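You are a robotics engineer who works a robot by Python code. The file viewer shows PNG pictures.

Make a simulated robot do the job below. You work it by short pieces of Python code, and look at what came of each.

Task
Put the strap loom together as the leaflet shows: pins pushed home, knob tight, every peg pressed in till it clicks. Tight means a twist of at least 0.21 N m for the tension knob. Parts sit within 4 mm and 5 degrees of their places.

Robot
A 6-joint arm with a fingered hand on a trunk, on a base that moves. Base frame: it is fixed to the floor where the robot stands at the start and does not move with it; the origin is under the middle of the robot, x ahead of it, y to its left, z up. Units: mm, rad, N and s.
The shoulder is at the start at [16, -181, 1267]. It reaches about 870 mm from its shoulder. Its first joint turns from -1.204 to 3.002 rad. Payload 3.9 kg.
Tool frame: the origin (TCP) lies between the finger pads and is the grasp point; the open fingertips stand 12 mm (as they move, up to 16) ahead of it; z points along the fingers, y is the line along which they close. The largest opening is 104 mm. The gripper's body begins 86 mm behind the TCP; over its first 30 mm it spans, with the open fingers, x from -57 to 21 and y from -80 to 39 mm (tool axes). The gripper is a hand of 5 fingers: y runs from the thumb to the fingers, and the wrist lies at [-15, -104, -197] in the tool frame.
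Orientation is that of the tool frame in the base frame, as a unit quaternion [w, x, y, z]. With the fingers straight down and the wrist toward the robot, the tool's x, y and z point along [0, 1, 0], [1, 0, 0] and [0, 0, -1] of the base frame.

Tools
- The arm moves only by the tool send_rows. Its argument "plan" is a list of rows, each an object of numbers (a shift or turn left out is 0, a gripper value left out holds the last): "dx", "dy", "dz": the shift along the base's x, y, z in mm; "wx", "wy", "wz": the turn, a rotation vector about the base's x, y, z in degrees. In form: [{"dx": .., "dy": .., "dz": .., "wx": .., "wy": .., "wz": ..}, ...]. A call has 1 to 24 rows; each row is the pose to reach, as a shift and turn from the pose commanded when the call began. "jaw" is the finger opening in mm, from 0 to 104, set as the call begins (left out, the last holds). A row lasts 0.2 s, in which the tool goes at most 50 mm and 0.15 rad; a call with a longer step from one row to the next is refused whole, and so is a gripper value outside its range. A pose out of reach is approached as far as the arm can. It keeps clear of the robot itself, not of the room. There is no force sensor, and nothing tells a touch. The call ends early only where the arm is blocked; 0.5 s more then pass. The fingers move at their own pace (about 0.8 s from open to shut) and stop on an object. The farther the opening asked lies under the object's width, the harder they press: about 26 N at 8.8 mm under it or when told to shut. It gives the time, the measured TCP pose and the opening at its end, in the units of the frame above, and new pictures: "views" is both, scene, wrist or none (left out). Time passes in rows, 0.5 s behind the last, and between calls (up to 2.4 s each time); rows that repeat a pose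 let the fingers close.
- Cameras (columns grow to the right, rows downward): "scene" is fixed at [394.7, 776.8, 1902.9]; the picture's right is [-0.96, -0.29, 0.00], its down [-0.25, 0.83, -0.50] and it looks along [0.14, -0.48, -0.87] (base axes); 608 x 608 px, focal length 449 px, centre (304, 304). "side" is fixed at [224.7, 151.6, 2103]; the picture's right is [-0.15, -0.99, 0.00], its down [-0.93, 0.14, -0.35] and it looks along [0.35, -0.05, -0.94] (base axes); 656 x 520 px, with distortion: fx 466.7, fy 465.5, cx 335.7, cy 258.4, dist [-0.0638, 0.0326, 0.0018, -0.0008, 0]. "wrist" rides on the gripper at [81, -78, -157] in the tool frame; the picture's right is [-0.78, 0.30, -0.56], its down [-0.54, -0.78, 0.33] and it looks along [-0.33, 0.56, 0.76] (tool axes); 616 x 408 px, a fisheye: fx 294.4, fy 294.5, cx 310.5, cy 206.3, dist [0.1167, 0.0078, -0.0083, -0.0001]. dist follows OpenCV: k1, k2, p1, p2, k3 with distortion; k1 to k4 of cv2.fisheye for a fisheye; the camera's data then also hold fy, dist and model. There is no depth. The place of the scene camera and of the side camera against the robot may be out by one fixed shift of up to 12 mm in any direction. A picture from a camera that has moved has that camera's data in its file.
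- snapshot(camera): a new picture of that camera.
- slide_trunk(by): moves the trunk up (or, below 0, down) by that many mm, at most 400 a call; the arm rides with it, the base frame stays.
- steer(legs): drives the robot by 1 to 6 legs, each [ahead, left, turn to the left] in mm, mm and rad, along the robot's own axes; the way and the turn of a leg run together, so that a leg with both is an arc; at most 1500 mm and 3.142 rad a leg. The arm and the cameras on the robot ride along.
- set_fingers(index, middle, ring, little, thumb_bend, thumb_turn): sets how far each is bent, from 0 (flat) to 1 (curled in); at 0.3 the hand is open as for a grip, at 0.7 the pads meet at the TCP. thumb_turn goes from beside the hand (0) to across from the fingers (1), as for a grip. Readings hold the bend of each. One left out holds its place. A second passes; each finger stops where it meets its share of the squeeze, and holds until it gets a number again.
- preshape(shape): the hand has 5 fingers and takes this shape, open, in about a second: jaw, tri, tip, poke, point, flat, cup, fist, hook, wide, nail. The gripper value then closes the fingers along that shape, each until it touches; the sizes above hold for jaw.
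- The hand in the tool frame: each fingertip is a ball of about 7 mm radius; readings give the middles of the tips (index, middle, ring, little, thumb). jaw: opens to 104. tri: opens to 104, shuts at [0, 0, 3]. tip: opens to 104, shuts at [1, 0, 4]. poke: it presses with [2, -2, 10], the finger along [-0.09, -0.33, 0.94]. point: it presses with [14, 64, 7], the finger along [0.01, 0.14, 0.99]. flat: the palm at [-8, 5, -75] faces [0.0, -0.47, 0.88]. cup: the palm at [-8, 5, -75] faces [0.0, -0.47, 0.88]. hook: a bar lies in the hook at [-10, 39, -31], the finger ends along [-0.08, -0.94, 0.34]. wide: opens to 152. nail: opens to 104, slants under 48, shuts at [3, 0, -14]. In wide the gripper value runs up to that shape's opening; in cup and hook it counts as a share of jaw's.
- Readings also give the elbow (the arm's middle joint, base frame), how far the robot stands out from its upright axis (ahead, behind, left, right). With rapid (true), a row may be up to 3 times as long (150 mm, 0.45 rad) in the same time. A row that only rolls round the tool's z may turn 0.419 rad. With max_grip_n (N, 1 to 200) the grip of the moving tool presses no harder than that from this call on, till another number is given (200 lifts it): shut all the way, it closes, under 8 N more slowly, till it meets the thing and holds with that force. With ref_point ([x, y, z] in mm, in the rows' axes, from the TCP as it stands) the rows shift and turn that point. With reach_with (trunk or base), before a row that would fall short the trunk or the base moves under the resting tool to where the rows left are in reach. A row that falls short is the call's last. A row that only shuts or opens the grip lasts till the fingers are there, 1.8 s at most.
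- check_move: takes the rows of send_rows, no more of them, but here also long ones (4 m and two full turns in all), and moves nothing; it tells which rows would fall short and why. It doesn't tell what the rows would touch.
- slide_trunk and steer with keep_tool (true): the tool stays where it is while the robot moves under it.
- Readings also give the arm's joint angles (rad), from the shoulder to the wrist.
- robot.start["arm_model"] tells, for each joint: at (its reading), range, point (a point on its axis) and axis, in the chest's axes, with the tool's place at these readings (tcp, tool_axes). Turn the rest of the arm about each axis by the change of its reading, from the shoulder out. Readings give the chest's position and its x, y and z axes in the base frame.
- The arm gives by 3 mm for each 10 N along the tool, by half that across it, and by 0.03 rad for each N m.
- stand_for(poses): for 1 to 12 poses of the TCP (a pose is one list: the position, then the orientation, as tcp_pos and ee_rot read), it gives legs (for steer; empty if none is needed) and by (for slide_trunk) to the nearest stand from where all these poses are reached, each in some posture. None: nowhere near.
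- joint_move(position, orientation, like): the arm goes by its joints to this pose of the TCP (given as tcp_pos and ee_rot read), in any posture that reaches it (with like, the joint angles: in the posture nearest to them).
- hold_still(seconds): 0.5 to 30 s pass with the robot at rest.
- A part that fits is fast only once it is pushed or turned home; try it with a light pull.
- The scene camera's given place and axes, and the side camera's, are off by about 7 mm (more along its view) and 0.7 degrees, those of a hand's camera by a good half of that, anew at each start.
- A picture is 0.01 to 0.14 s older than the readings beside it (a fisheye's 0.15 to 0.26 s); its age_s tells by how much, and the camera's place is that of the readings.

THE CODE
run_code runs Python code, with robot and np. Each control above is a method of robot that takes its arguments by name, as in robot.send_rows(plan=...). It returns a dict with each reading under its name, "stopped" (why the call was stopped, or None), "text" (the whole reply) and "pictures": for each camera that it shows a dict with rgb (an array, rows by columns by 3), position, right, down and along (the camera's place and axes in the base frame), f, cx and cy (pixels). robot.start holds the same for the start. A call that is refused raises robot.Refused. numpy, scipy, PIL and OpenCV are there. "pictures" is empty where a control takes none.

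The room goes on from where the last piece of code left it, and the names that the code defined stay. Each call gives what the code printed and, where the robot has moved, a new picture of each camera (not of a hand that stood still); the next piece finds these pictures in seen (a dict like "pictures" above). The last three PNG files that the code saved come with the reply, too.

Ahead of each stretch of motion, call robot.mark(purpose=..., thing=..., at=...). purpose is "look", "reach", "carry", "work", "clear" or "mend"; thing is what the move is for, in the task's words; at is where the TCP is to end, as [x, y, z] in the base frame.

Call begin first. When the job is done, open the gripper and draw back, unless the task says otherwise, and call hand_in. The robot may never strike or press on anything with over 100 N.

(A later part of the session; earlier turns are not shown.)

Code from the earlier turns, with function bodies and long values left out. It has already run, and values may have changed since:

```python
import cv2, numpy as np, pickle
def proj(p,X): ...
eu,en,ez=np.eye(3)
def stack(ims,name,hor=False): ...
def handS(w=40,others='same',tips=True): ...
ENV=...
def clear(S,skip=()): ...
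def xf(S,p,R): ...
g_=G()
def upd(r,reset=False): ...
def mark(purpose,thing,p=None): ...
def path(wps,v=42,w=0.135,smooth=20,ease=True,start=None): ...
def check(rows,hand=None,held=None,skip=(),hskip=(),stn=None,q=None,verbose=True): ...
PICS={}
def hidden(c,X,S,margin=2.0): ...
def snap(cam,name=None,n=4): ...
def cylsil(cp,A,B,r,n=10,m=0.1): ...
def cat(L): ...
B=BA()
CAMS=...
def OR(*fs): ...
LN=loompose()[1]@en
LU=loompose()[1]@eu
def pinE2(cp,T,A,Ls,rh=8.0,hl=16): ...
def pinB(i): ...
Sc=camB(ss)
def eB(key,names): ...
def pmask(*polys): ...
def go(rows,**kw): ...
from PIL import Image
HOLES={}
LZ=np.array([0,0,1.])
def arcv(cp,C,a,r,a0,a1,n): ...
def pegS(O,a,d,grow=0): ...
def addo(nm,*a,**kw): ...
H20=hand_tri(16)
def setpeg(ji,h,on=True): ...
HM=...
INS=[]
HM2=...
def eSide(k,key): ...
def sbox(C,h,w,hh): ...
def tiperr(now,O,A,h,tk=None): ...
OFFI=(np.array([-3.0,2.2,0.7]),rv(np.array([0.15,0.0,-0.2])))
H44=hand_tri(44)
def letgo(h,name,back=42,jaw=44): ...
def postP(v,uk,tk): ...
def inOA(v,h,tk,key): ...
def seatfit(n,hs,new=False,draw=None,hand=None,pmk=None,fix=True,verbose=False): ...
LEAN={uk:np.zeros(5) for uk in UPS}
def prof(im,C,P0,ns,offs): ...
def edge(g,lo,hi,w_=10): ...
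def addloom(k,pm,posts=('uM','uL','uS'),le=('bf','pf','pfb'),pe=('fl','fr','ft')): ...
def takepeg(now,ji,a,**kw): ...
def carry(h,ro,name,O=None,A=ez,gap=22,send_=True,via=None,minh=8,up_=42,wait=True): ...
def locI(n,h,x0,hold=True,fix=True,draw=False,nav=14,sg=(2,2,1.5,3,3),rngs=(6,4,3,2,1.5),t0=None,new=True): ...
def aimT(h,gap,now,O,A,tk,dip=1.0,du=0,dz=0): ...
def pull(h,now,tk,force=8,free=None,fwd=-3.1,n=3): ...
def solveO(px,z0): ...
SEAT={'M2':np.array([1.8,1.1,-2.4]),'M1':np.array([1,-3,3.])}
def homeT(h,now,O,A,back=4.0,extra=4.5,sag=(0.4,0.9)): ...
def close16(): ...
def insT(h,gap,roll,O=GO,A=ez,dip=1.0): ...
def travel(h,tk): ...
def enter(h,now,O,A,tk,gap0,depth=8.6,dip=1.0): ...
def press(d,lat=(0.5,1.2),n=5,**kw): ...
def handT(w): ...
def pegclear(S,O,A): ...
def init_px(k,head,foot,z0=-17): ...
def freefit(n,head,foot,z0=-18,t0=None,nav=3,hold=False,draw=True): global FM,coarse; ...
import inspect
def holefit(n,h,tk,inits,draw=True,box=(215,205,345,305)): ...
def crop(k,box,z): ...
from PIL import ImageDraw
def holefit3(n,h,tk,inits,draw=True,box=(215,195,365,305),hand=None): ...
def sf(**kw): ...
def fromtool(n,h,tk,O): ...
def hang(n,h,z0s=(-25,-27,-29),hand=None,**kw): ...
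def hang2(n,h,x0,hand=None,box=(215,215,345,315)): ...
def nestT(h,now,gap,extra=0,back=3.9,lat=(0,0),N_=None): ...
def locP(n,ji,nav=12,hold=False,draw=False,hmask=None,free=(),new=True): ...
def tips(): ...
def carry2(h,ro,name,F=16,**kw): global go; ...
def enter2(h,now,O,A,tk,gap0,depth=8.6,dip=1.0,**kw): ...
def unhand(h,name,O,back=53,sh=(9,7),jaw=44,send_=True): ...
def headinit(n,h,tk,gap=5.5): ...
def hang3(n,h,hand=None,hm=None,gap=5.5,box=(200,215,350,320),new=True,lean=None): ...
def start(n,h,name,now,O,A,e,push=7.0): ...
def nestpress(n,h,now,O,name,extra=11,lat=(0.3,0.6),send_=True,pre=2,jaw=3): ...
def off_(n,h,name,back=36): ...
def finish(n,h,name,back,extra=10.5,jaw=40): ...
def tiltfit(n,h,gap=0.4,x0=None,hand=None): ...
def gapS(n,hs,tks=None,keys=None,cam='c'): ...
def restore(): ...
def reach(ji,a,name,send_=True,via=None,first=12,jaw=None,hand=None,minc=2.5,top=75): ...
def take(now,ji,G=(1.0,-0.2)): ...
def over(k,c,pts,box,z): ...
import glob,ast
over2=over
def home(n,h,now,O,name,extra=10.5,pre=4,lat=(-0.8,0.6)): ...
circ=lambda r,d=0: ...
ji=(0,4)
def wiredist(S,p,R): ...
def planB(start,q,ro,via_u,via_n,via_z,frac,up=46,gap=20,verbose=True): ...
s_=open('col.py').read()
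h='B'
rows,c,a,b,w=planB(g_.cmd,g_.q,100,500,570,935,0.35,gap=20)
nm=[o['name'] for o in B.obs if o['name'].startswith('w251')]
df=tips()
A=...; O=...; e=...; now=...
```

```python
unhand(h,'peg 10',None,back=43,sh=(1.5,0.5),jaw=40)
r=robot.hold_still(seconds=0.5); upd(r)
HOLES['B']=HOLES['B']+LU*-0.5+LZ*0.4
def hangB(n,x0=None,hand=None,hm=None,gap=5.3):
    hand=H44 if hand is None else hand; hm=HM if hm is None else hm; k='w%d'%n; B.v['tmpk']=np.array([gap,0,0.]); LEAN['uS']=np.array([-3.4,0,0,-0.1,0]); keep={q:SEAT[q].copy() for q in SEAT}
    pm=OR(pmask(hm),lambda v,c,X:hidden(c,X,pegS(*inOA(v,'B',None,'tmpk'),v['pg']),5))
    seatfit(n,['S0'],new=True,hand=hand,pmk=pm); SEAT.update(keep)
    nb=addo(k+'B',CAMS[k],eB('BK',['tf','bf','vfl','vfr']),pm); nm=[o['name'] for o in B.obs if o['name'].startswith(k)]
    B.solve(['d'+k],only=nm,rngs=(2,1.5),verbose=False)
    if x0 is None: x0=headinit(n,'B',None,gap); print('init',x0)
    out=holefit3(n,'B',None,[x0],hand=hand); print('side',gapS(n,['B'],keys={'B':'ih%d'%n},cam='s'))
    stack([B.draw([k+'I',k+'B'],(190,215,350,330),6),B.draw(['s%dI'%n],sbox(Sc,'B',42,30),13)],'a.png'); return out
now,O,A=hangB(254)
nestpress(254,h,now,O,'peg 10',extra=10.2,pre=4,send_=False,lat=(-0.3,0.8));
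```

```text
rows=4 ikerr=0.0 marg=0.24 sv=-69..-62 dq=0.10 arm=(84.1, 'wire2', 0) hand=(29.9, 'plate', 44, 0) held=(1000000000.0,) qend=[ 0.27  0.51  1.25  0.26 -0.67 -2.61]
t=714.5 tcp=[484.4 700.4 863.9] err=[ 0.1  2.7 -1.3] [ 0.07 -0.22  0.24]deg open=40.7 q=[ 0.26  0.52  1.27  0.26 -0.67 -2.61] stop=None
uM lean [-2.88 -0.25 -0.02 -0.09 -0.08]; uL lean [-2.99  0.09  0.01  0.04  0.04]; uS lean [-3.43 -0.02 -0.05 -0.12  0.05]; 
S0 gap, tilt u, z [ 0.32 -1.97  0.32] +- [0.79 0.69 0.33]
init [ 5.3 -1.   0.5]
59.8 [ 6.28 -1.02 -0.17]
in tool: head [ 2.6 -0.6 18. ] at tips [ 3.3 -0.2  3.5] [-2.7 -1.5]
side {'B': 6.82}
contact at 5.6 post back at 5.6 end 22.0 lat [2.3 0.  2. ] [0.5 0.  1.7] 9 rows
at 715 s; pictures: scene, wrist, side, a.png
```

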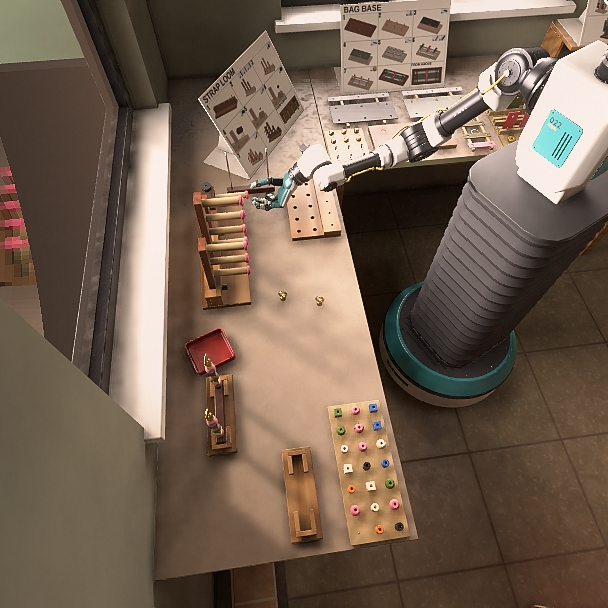

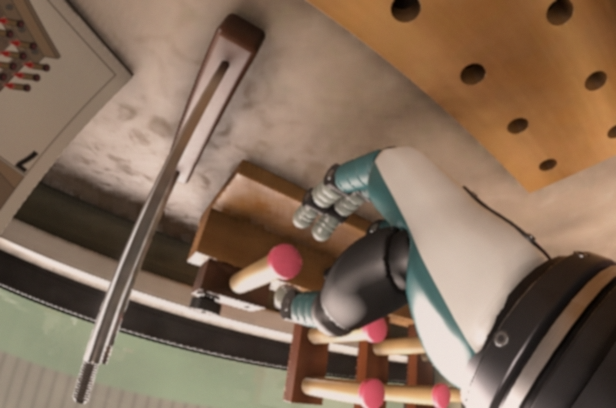

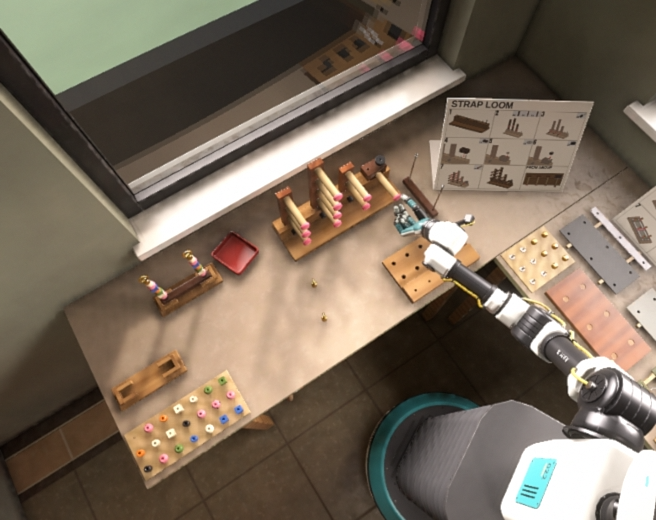

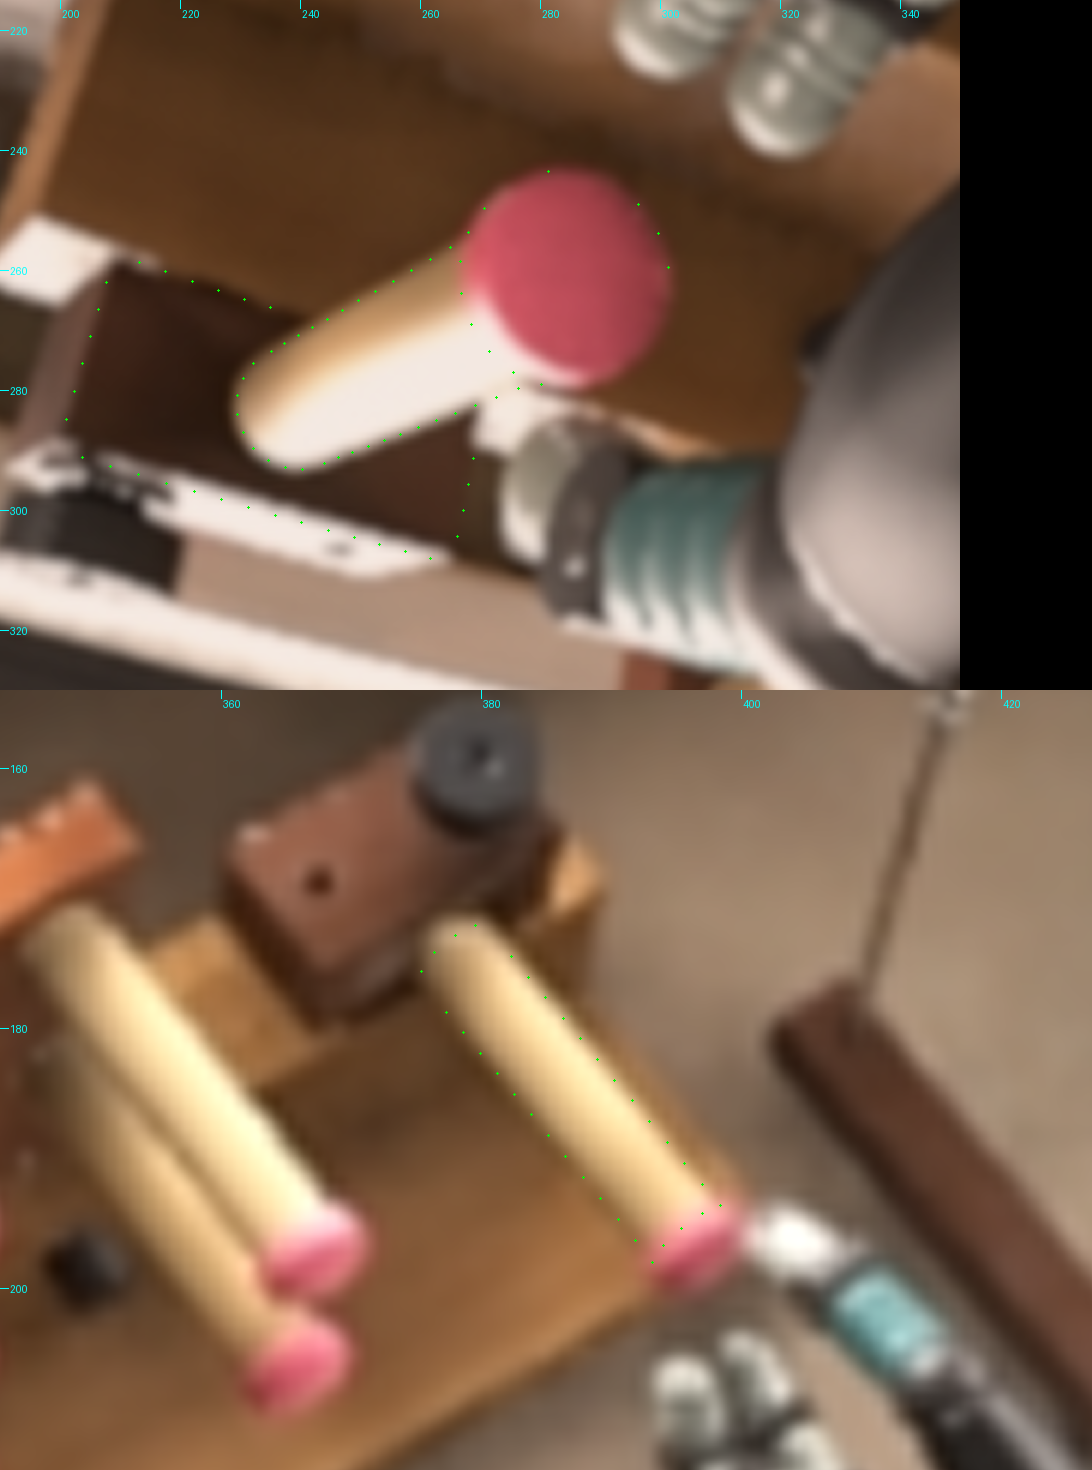

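```python
nestpress(254,h,now,O,'peg 10',extra=10.2,pre=4,lat=(-0.3,0.8))
r=robot.hold_still(seconds=0.5); upd(r)
now,O,A=hangB(255,x0=np.array([0.3,0,0.]),hand=H20,hm=HM2,gap=0.3); print('off',(now[0]-g_.cmd[0]).round(1)); x=tiltfit(255,'B',0.2)
```

```text
contact at 5.6 post back at 5.6 end 22.0 lat [2.3 0.  2. ] [0.5 0.  1.7] 9 rows
t=717.2 tcp=[485.8 715.3 863.2] err=[ 1.2 -4.3 -3.7] [-0.26 -0.03  0.04]deg open=4.4 q=[ 0.33  0.51  1.18  0.28 -0.66 -2.67] stop=None
tips [[8.8, 9.4, 4.5], [-8.5, 2.9, 1.9], [-0.4, -9.3, 2.1]] diff 6.5 open 4.4
uM lean [-2.87 -0.28 -0.   -0.11 -0.07]; uL lean [-2.98  0.08  0.02 -0.    0.05]; uS lean [-3.54 -0.01 -0.05 -0.14  0.02]; 
S0 gap, tilt u, z [ 0.09 -1.92  0.22] +- [0.65 0.62 0.32]
58.8 [ 1.43 -1.05 -0.6 ]
in tool: head [ 0.9 -1.2  8.6] at tips [ 1.1 -1.1  3.5] [-2.8 -1.3]
side {'B': -0.59}
off [-2.4 -4.1 -3.1]
tilt [ 0.23 -0.76 -0.29] head in tool [ 0.5 -0.7  9.7]
at 718 s; pictures: scene, wrist, side, a.png
```

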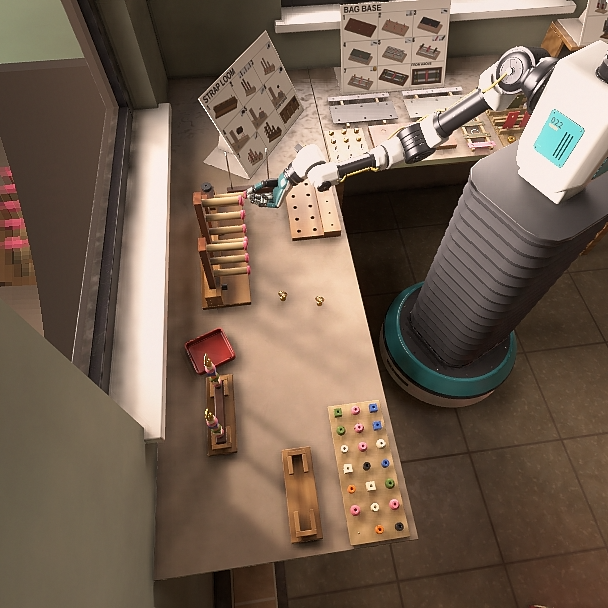

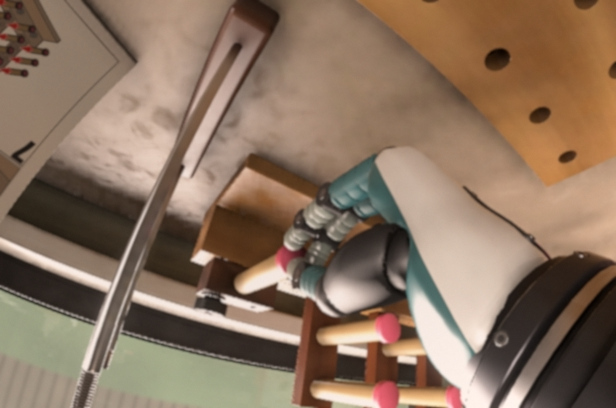

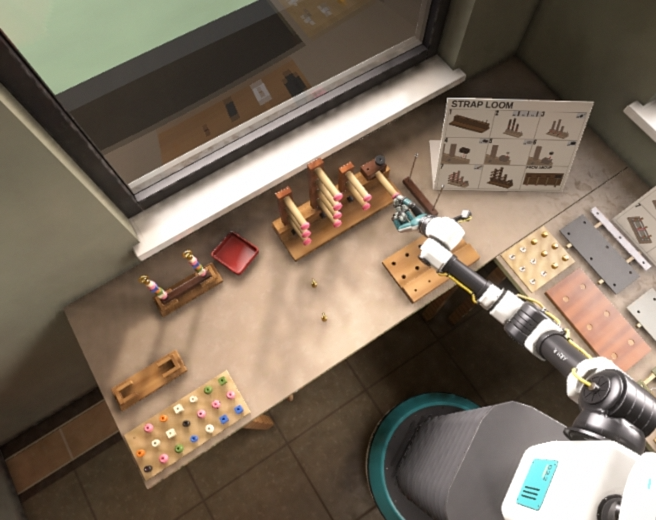

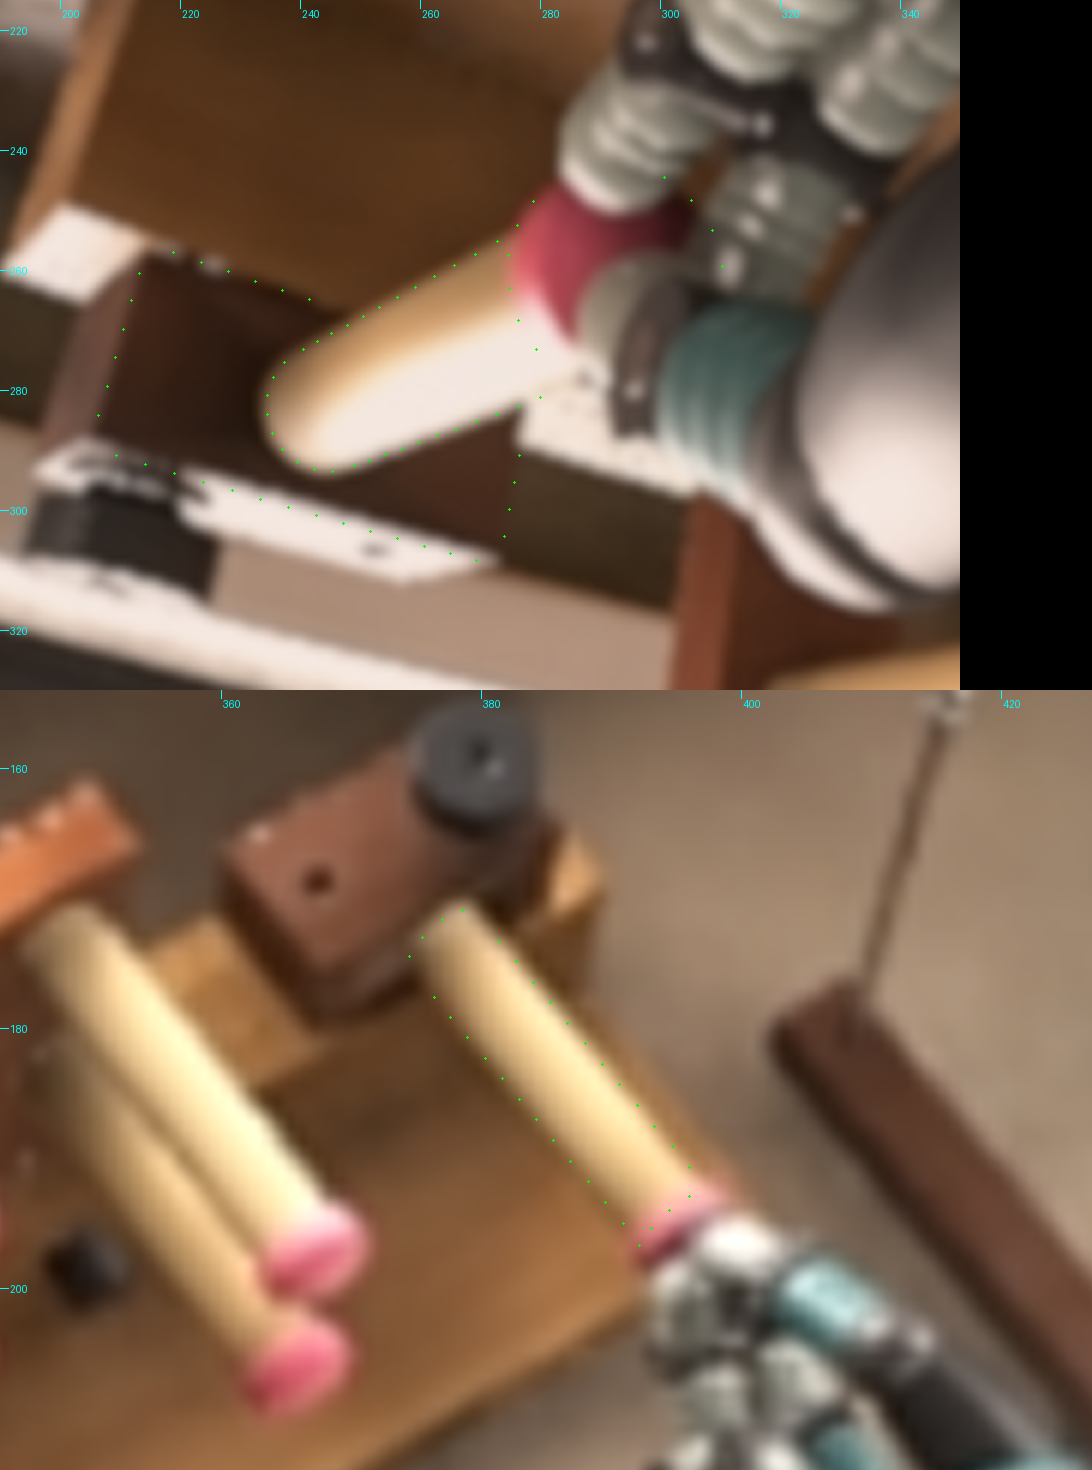

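```python
p,R=g_.cmd; mark('clear','peg 10',p-LN*38); go([(p-LN*13,R),(p-LN*38+LZ*4,R)])
r=robot.hold_still(seconds=0.5); upd(r)
now,O,A=hangB(256,x0=np.array([0.3,-0.5,-0.3]),hand=H20,hm=HM2,gap=0.3); x=tiltfit(256,'B',0.3)
print('side',gapS(256,['B'],keys={'B':'ih256'},cam='s'),gapS(256,INS,cam='s'))
print('scene',{k:round(v+1.9,1) for k,v in gapS(256,INS).items()})
```

```text
t=718.7 tcp=[484.6 682.4 869.8] err=[-0.4  0.7 -1.1] [ 0.1  -0.1   0.35]deg open=3.1 q=[ 0.19  0.54  1.37  0.24 -0.7  -2.55] stop=None
uM lean [-2.91 -0.26 -0.01 -0.09 -0.06]; uL lean [-3.01 -0.01  0.02  0.02  0.05]; uS lean [-3.44 -0.02 -0.05 -0.15 -0.  ]; 
S0 gap, tilt u, z [ 0.08 -1.76  0.41] +- [0.72 0.65 0.33]
58.1 [ 1.43 -0.66 -0.82]
in tool: head [ 1.5  2.5 39.8] at tips [2.9 3.  3.5] [-2.2 -0.9]
side {'B': 1.67}
tilt [ 0.31 -0.42 -0.57] head in tool [ 1.1  2.9 40.9]
side {'B': 1.51} {'M2': 2.96, 'M1': 1.98, 'M0': 1.16, 'L3': 4.29, 'L2': 3.43, 'L1': 2.52, 'L0': 1.62, 'S1': 3.33, 'S0': 1.13}
scene {'M2': 0.8, 'M1': -0.0, 'M0': 0.0, 'L3': 1.9, 'L2': 1.3, 'L1': -0.1, 'L0': 0.9, 'S1': -2.9, 'S0': -2.5}
at 719 s; pictures: scene, wrist, side, a.png
```

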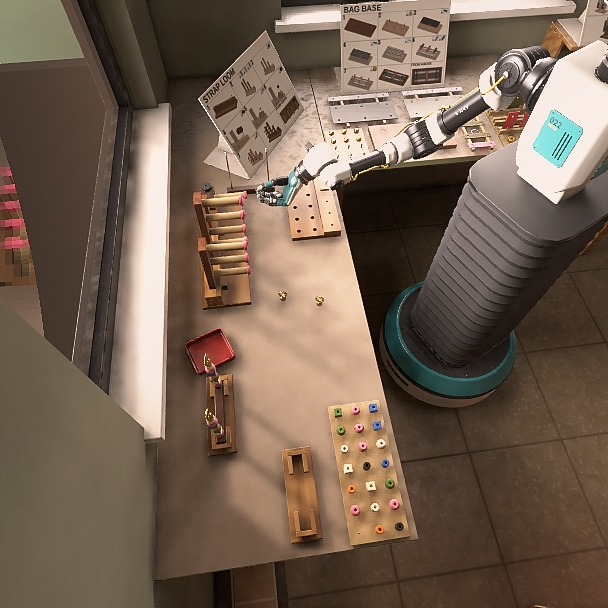

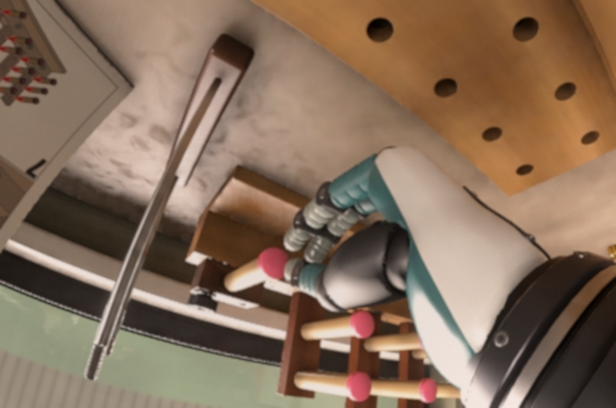

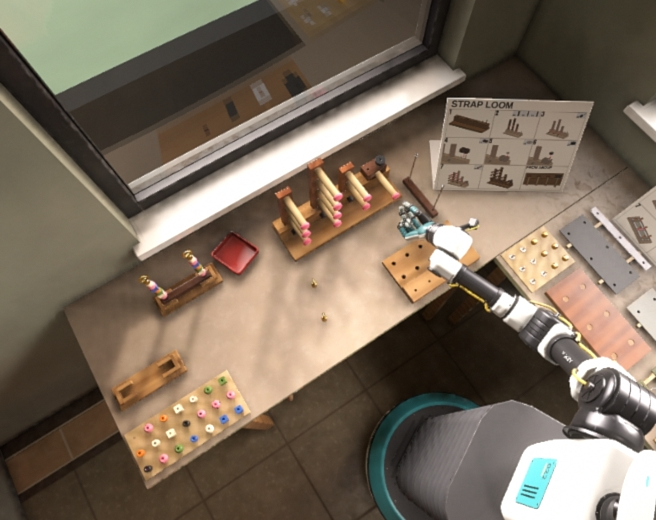

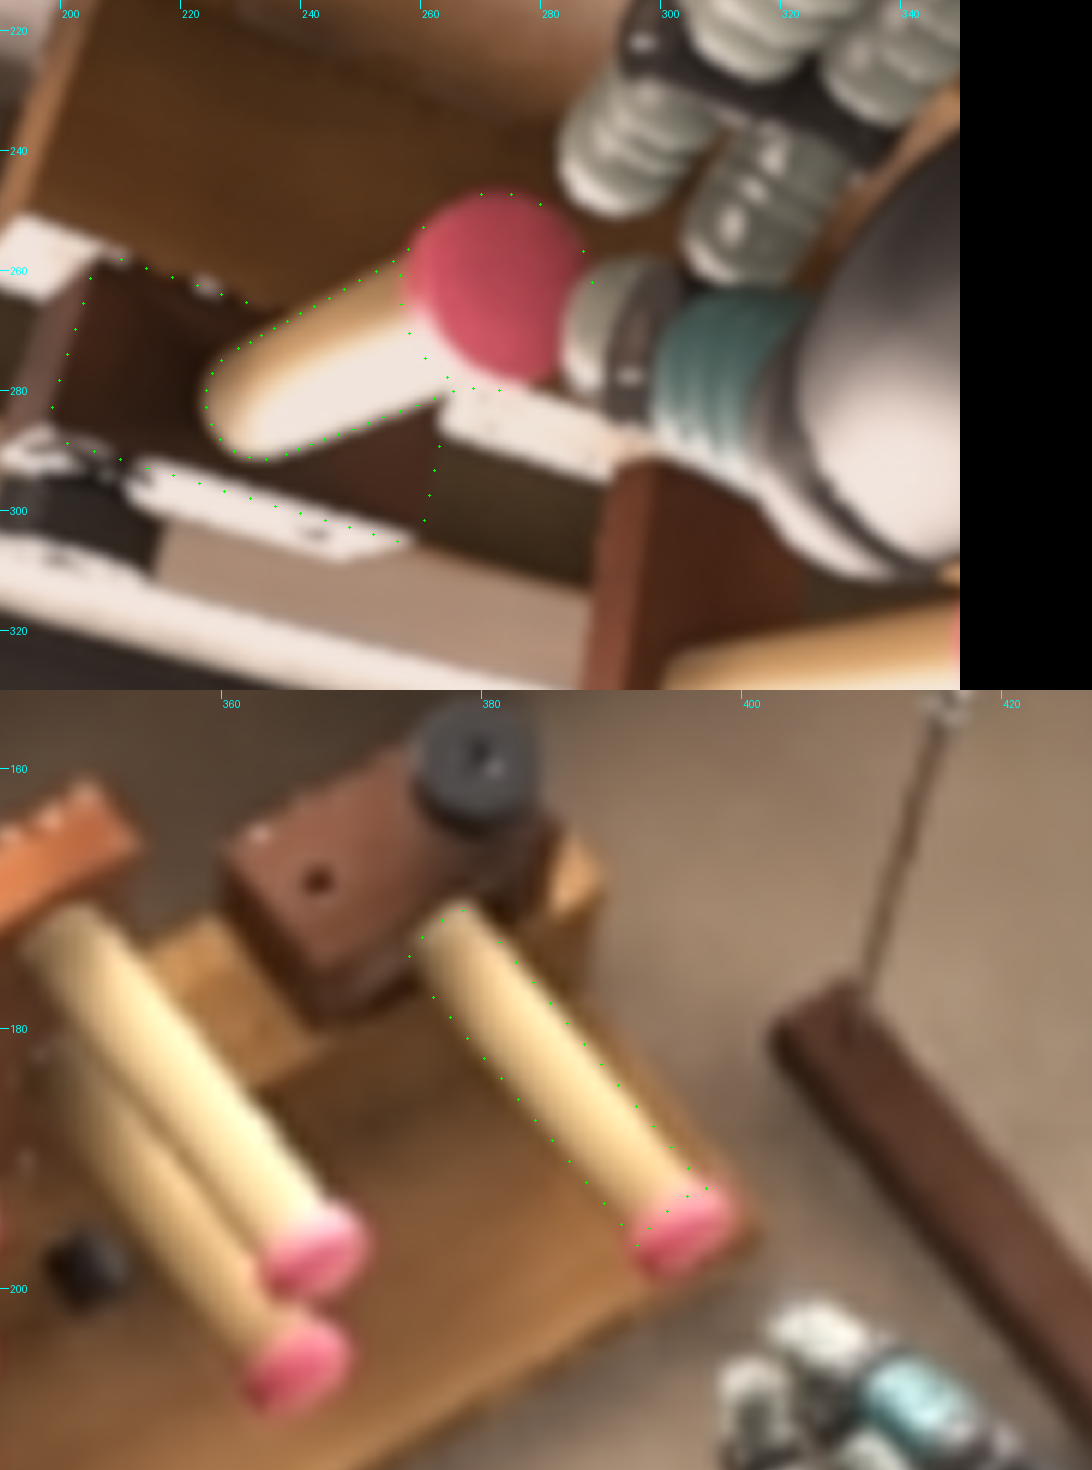

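```python
def pinkc(k,C0,X,r=4.2):
    im=PICS[k]['rgb'].astype(np.float32); pk=np.clip((im[...,0]-im[...,1]+2*(im[...,2]-im[...,1]))/(im[...,0]+25)-0.2,0,0.3)
    u,v=proj(C0,X[None])[0]; yy,xx=np.mgrid[:im.shape[0],:im.shape[1]]; m=pk*(((xx-u)**2+(yy-v)**2)<r*r); return np.array([(m*xx).sum(),(m*yy).sum()])/m.sum()
for hh in INS:
    B.v['tmpk']=np.zeros(3); X=inOA(B.v,hh,'t256'+hh[0],'tmpk')[0]
    ks=[k for k in('s224','s227','s234','s241','s249','s254','s256') if not(hh=='L0' and k<'s234') and not(hh=='S1' and k<'s241') and not(hh=='S0' and k<'s249')]
    c=[pinkc(k,Sc,X,5.0) for k in ks]; print(hh,[(k,(x-c[-1]).round(2).tolist()) for k,x in zip(ks[:-1],c)])
print(ENV['hd0'],ENV['hd1'],ENV['hd2'])
print([k for k in B.v if 'pin' in k.lower() or k.startswith(('hd','pn'))]); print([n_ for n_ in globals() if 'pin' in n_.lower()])
```

```text
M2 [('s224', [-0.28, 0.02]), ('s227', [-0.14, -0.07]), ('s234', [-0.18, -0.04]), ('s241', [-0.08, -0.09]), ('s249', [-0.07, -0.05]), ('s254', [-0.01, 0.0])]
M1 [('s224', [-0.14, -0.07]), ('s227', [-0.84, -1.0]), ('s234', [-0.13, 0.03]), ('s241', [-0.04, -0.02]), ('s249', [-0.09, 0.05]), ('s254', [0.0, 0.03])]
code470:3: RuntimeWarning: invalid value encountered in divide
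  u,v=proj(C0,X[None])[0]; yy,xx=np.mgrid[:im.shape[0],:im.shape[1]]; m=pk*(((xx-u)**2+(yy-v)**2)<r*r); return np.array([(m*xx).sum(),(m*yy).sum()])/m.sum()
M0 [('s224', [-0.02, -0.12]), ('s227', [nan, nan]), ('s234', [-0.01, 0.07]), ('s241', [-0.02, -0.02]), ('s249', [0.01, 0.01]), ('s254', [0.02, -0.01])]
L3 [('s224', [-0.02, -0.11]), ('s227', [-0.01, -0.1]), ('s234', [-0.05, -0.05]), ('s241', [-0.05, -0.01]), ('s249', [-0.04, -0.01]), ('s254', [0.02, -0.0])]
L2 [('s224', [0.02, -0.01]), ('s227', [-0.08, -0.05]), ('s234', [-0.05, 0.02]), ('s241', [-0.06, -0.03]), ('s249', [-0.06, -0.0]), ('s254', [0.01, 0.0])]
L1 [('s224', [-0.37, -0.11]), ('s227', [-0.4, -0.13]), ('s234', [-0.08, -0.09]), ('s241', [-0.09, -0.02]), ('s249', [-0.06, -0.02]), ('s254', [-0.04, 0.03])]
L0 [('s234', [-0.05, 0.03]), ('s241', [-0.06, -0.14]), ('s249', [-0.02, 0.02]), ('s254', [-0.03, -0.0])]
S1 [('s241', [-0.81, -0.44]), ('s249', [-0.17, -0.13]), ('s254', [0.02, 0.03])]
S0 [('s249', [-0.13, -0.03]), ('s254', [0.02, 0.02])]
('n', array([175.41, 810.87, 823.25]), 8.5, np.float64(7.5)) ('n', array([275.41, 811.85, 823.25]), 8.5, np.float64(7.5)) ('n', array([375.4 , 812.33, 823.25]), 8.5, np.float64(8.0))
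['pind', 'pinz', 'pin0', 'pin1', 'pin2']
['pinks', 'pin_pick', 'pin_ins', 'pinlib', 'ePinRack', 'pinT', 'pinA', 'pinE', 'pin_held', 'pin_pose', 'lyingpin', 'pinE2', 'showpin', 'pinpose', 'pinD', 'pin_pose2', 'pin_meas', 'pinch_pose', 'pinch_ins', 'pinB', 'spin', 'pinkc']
at 719 s; pictures: none, as the robot has not moved
```

```python
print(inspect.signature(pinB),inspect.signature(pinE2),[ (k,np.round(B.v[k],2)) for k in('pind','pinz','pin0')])
def ringpts(C,r,n=14): return [C+r*(LU*np.cos(t)+LZ*np.sin(t)) for t in np.arange(n)*2*np.pi/n]
ims=[]
for k,i in(('w227',0),('w199',0),('w225',1),('w234',1),('w239',1),('w249',2),('w234',2),('w241',2),('w239',0)):
    c=CAMS[k](B.v); C,hl=ENV['hd%d'%i][1],ENV['hd%d'%i][3]; F=C-LN*hl; u,v=proj(c,C[None])[0]
    m=over2(k,c,ringpts(F,B.v['pind'][0] if 5<B.v['pind'][0]<9 else 8)+ringpts(C+LN*hl,B.v['pind'][0] if 5<B.v['pind'][0]<9 else 8,6),(int(u)-24,int(v)-24,int(u)+24,int(v)+24),8); ImageDraw.Draw(m).text((4,4),'%s pin %d'%(k,i),fill='cyan'); ims.append(m)
Wd=Image.new('RGB',(384*3,384*3))
for i,m in enumerate(ims): Wd.paste(m,(384*(i%3),384*(i//3)))
Wd.save('a.png')
```

```text
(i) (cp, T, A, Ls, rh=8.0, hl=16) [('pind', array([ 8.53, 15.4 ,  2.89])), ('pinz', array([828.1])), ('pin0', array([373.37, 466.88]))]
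at 719 s; pictures: a.png
```

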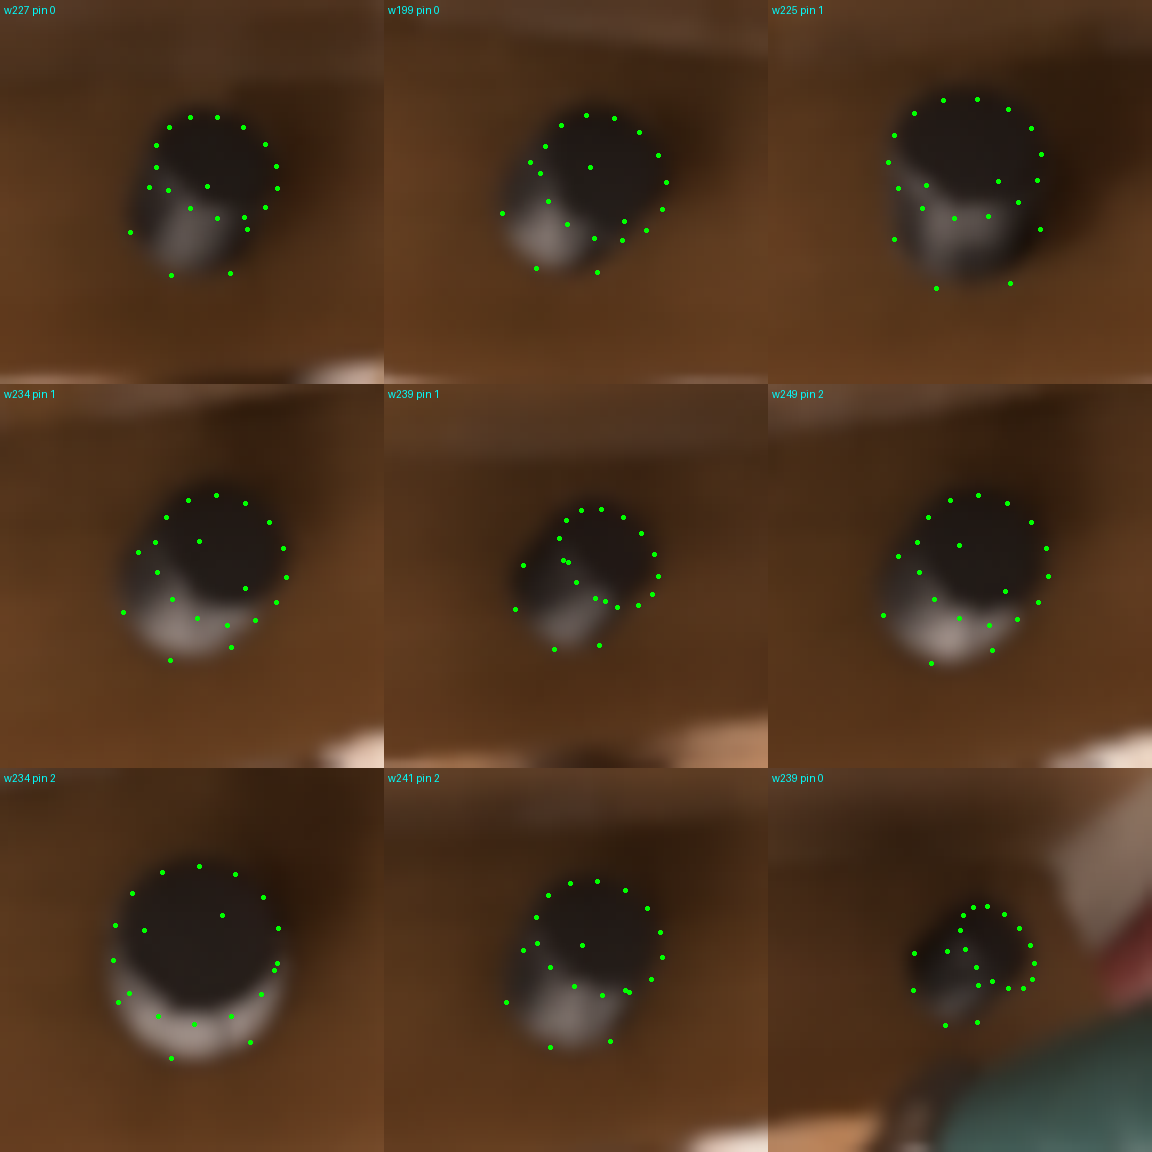

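```python
def fitpin(i,ks,tag):
    key='pf%d%s'%(i,tag); C,hl=ENV['hd%d'%i][1],15.4; Bk=C+LN*ENV['hd%d'%i][3]; B.par(key,[0,0,-0.8,8.4],[2,5,2,0.4]); nm=[]
    def E(v,c):
        x=v[key]; F=Bk-LN*(hl+x[1])+LU*x[0]+LZ*x[2]; cp=c['position']
        return cat([arcv(cp,F,LN,x[3],-170,170,20)]+cylsil(cp,F,F+LN*hl,x[3],3,0.2))
    for k in ks: nm.append(addo(k+'pf%d'%i,CAMS[k],E,pmask(HM2)))
    B.solve([key],only=nm,rngs=(2.5,2,1.5),verbose=False)
    print('pin',i,tag,'du, stand-out, dz, r',B.v[key].round(2),'+-',B.sd[key].round(2),[len(o['r']) for o in B.obs if o['name'] in nm])
fitpin(0,['w164','w177','w173'],'early')
fitpin(0,['w227','w225','w234','w232','w239','w241'],'late')
fitpin(1,['w164','w177','w199','w200'],'early')
fitpin(1,['w234','w232','w239','w241','w249','w247','w243'],'late')
fitpin(2,['w210','w211','w217','w224','w234'],'early')
fitpin(2,['w249','w247','w248','w250','w241'],'late')
```

```text
pin 0 early du, stand-out, dz, r [-0.1  -0.42 -1.58  8.89] +- [0.56 1.1  0.67 0.09] [24, 23, 23]
pin 0 late du, stand-out, dz, r [-0.49 -0.82 -2.    8.81] +- [0.24 0.34 0.21 0.09] [26, 23, 20, 13, 23, 25]
pin 1 early du, stand-out, dz, r [-0.85 -0.41 -1.95  8.59] +- [0.12 0.71 0.39 0.08] [24, 25, 22, 26]
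pin 1 late du, stand-out, dz, r [-0.85 -0.76 -2.12  8.9 ] +- [0.37 0.56 0.23 0.07] [23, 23, 24, 25, 18, 10, 24]
pin 2 early du, stand-out, dz, r [-0.72 -0.53 -1.56  8.27] +- [0.11 0.56 0.33 0.08] [26, 0, 23, 23, 25]
pin 2 late du, stand-out, dz, r [-0.64 -0.75 -1.73  8.8 ] +- [0.49 1.05 0.38 0.08] [26, 24, 23, 0, 26]
at 719 s; pictures: none, as the robot has not moved
```

```python
setpeg((9,9),'B'); INS.append('B') if 'B' not in INS else None
p,R=g_.cmd; T=(p-LN*70+ez*150-LU*60,R)
rows=path([(p-LN*12+ez*40-LU*10,R),T],smooth=15); Hopen=handS(104)
c=check([(p_+OFFI[0],R_) for p_,R_ in rows],Hopen); print(min(wiredist(Hopen,p_+OFFI[0],R_) for p_,R_ in rows))
assert c['e']<1 and c['hand'][0]>10 and c['arm'][0]>25 and c['sv'].max()<-20 and c['marg']>0.1
mark('clear','strap loom',T[0]); r=go(rows,jaw=104,max_grip_n=200)
snap('side','s260',n=12); snap('scene','c260',n=12); snap('wrist','w260',n=8)
a=crop('s260',(255,130,445,280),6); b=crop('c260',(175,160,295,320),6)
Wd=Image.new('RGB',(a.width+b.width,max(a.height,b.height))); Wd.paste(a,(0,0)); Wd.paste(b,(a.width,0)); Wd.save('a.png')
s0=robot.start['pictures']; print(s0.keys())
Wd=Image.new('RGB',(1312,1130)); Wd.paste(Image.fromarray(s0['side']['rgb']),(0,0)); Wd.paste(Image.fromarray(PICS['s260']['rgb']),(656,0)); Wd.paste(Image.fromarray(s0['scene']['rgb']),(0,521)); Wd.paste(Image.fromarray(PICS['c260']['rgb']),(656,521)); Wd.save('b.png')
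```

```text
rows=6 ikerr=0.0 marg=0.49 sv=-87..-67 dq=0.14 arm=(127.2, 'rack', 0) hand=(40.2, 'ihB', 92, 0) held=(1000000000.0,) qend=[ 0.11  0.61  2.    0.19 -1.24 -2.34]
73.70933014247977
t=721.0 tcp=[ 426.6  613.3 1021.5] err=[0.9 2.2 0.6] [ 0.1  -0.1   0.35]deg open=98.7 q=[ 0.09  0.64  2.01  0.2  -1.23 -2.33] stop=None
dict_keys(['scene', 'wrist', 'side'])
at 721 s; pictures: scene, wrist, side, a.png, b.png
```

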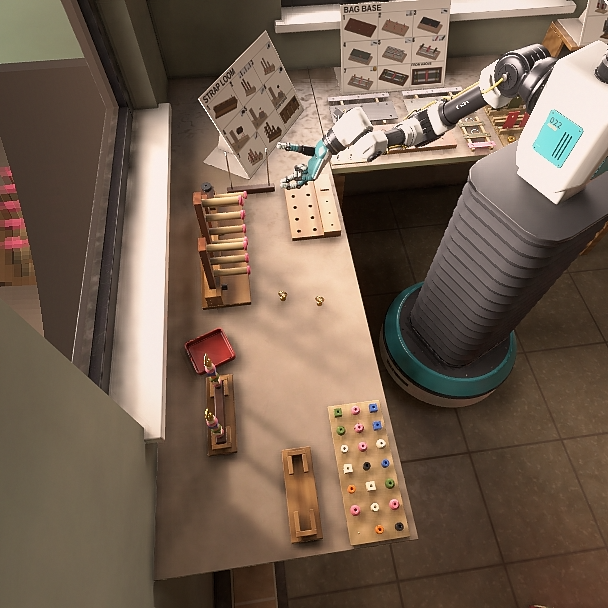

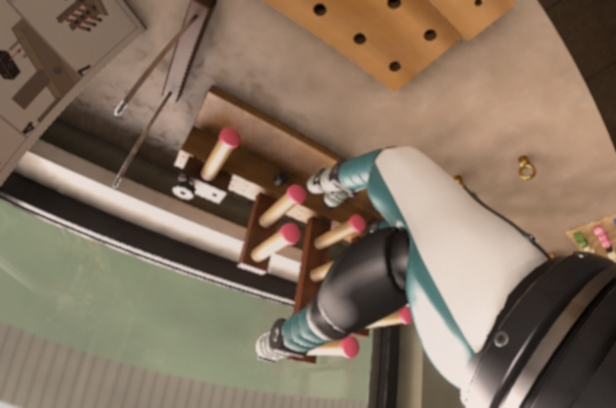

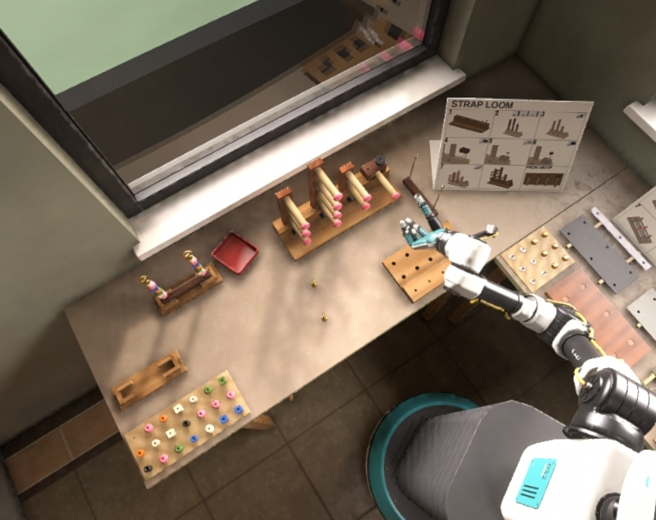

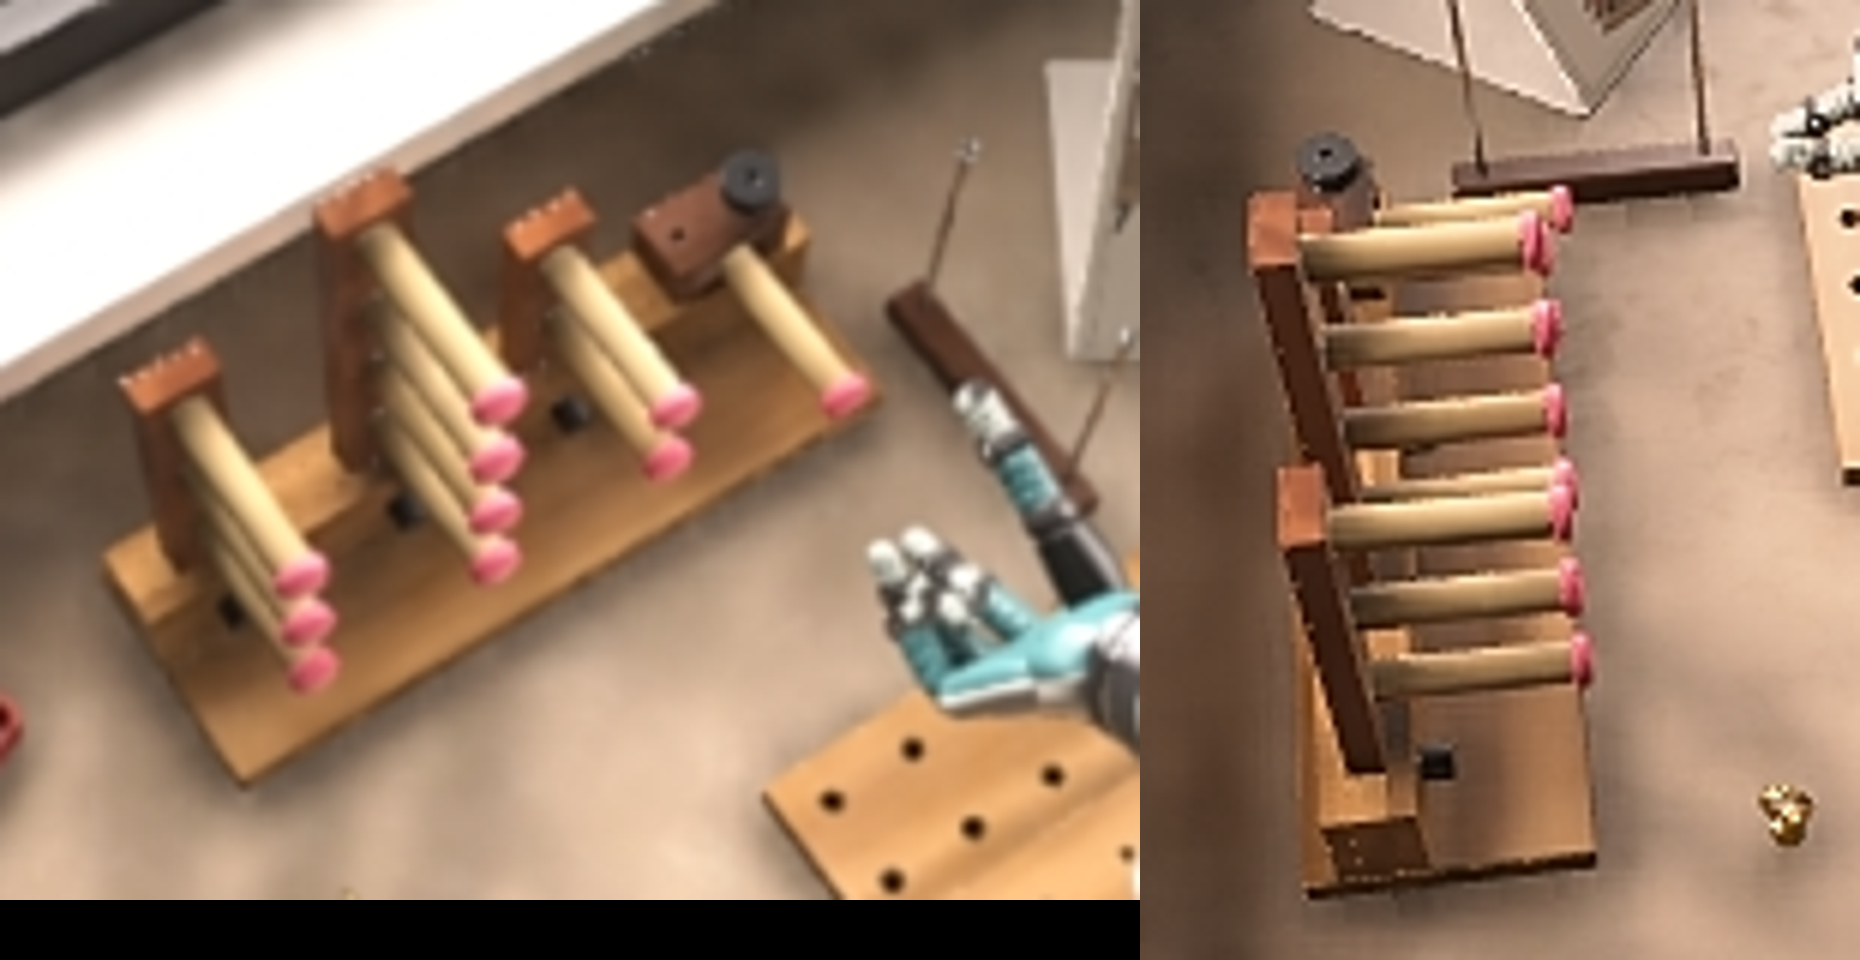

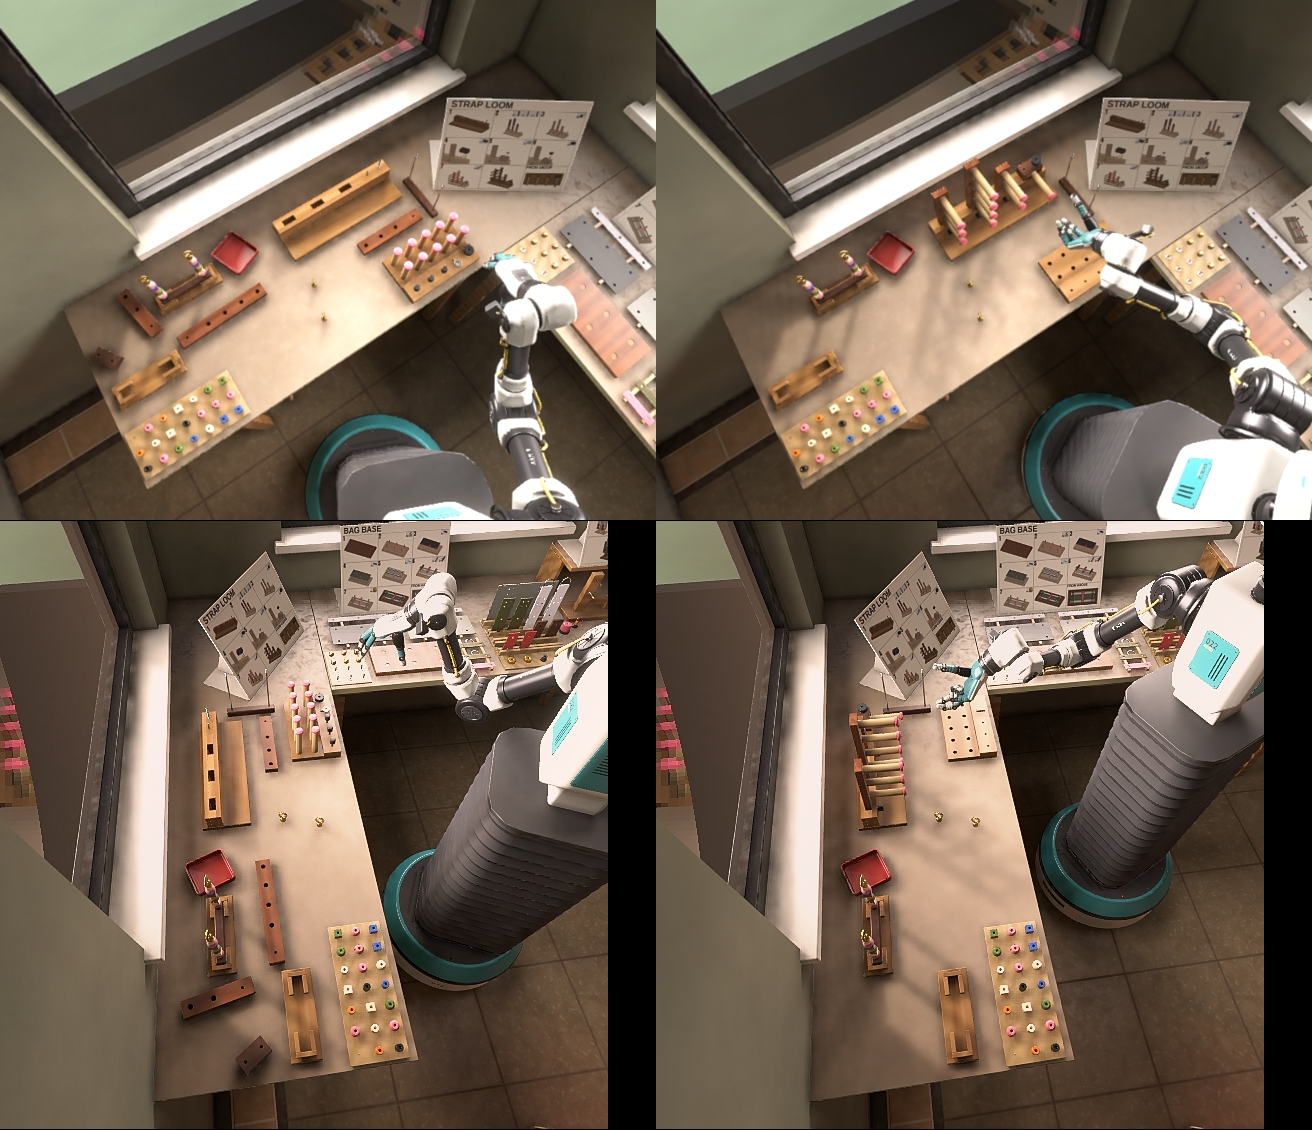

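Request:
hand_in()

```text
Handed in.
```

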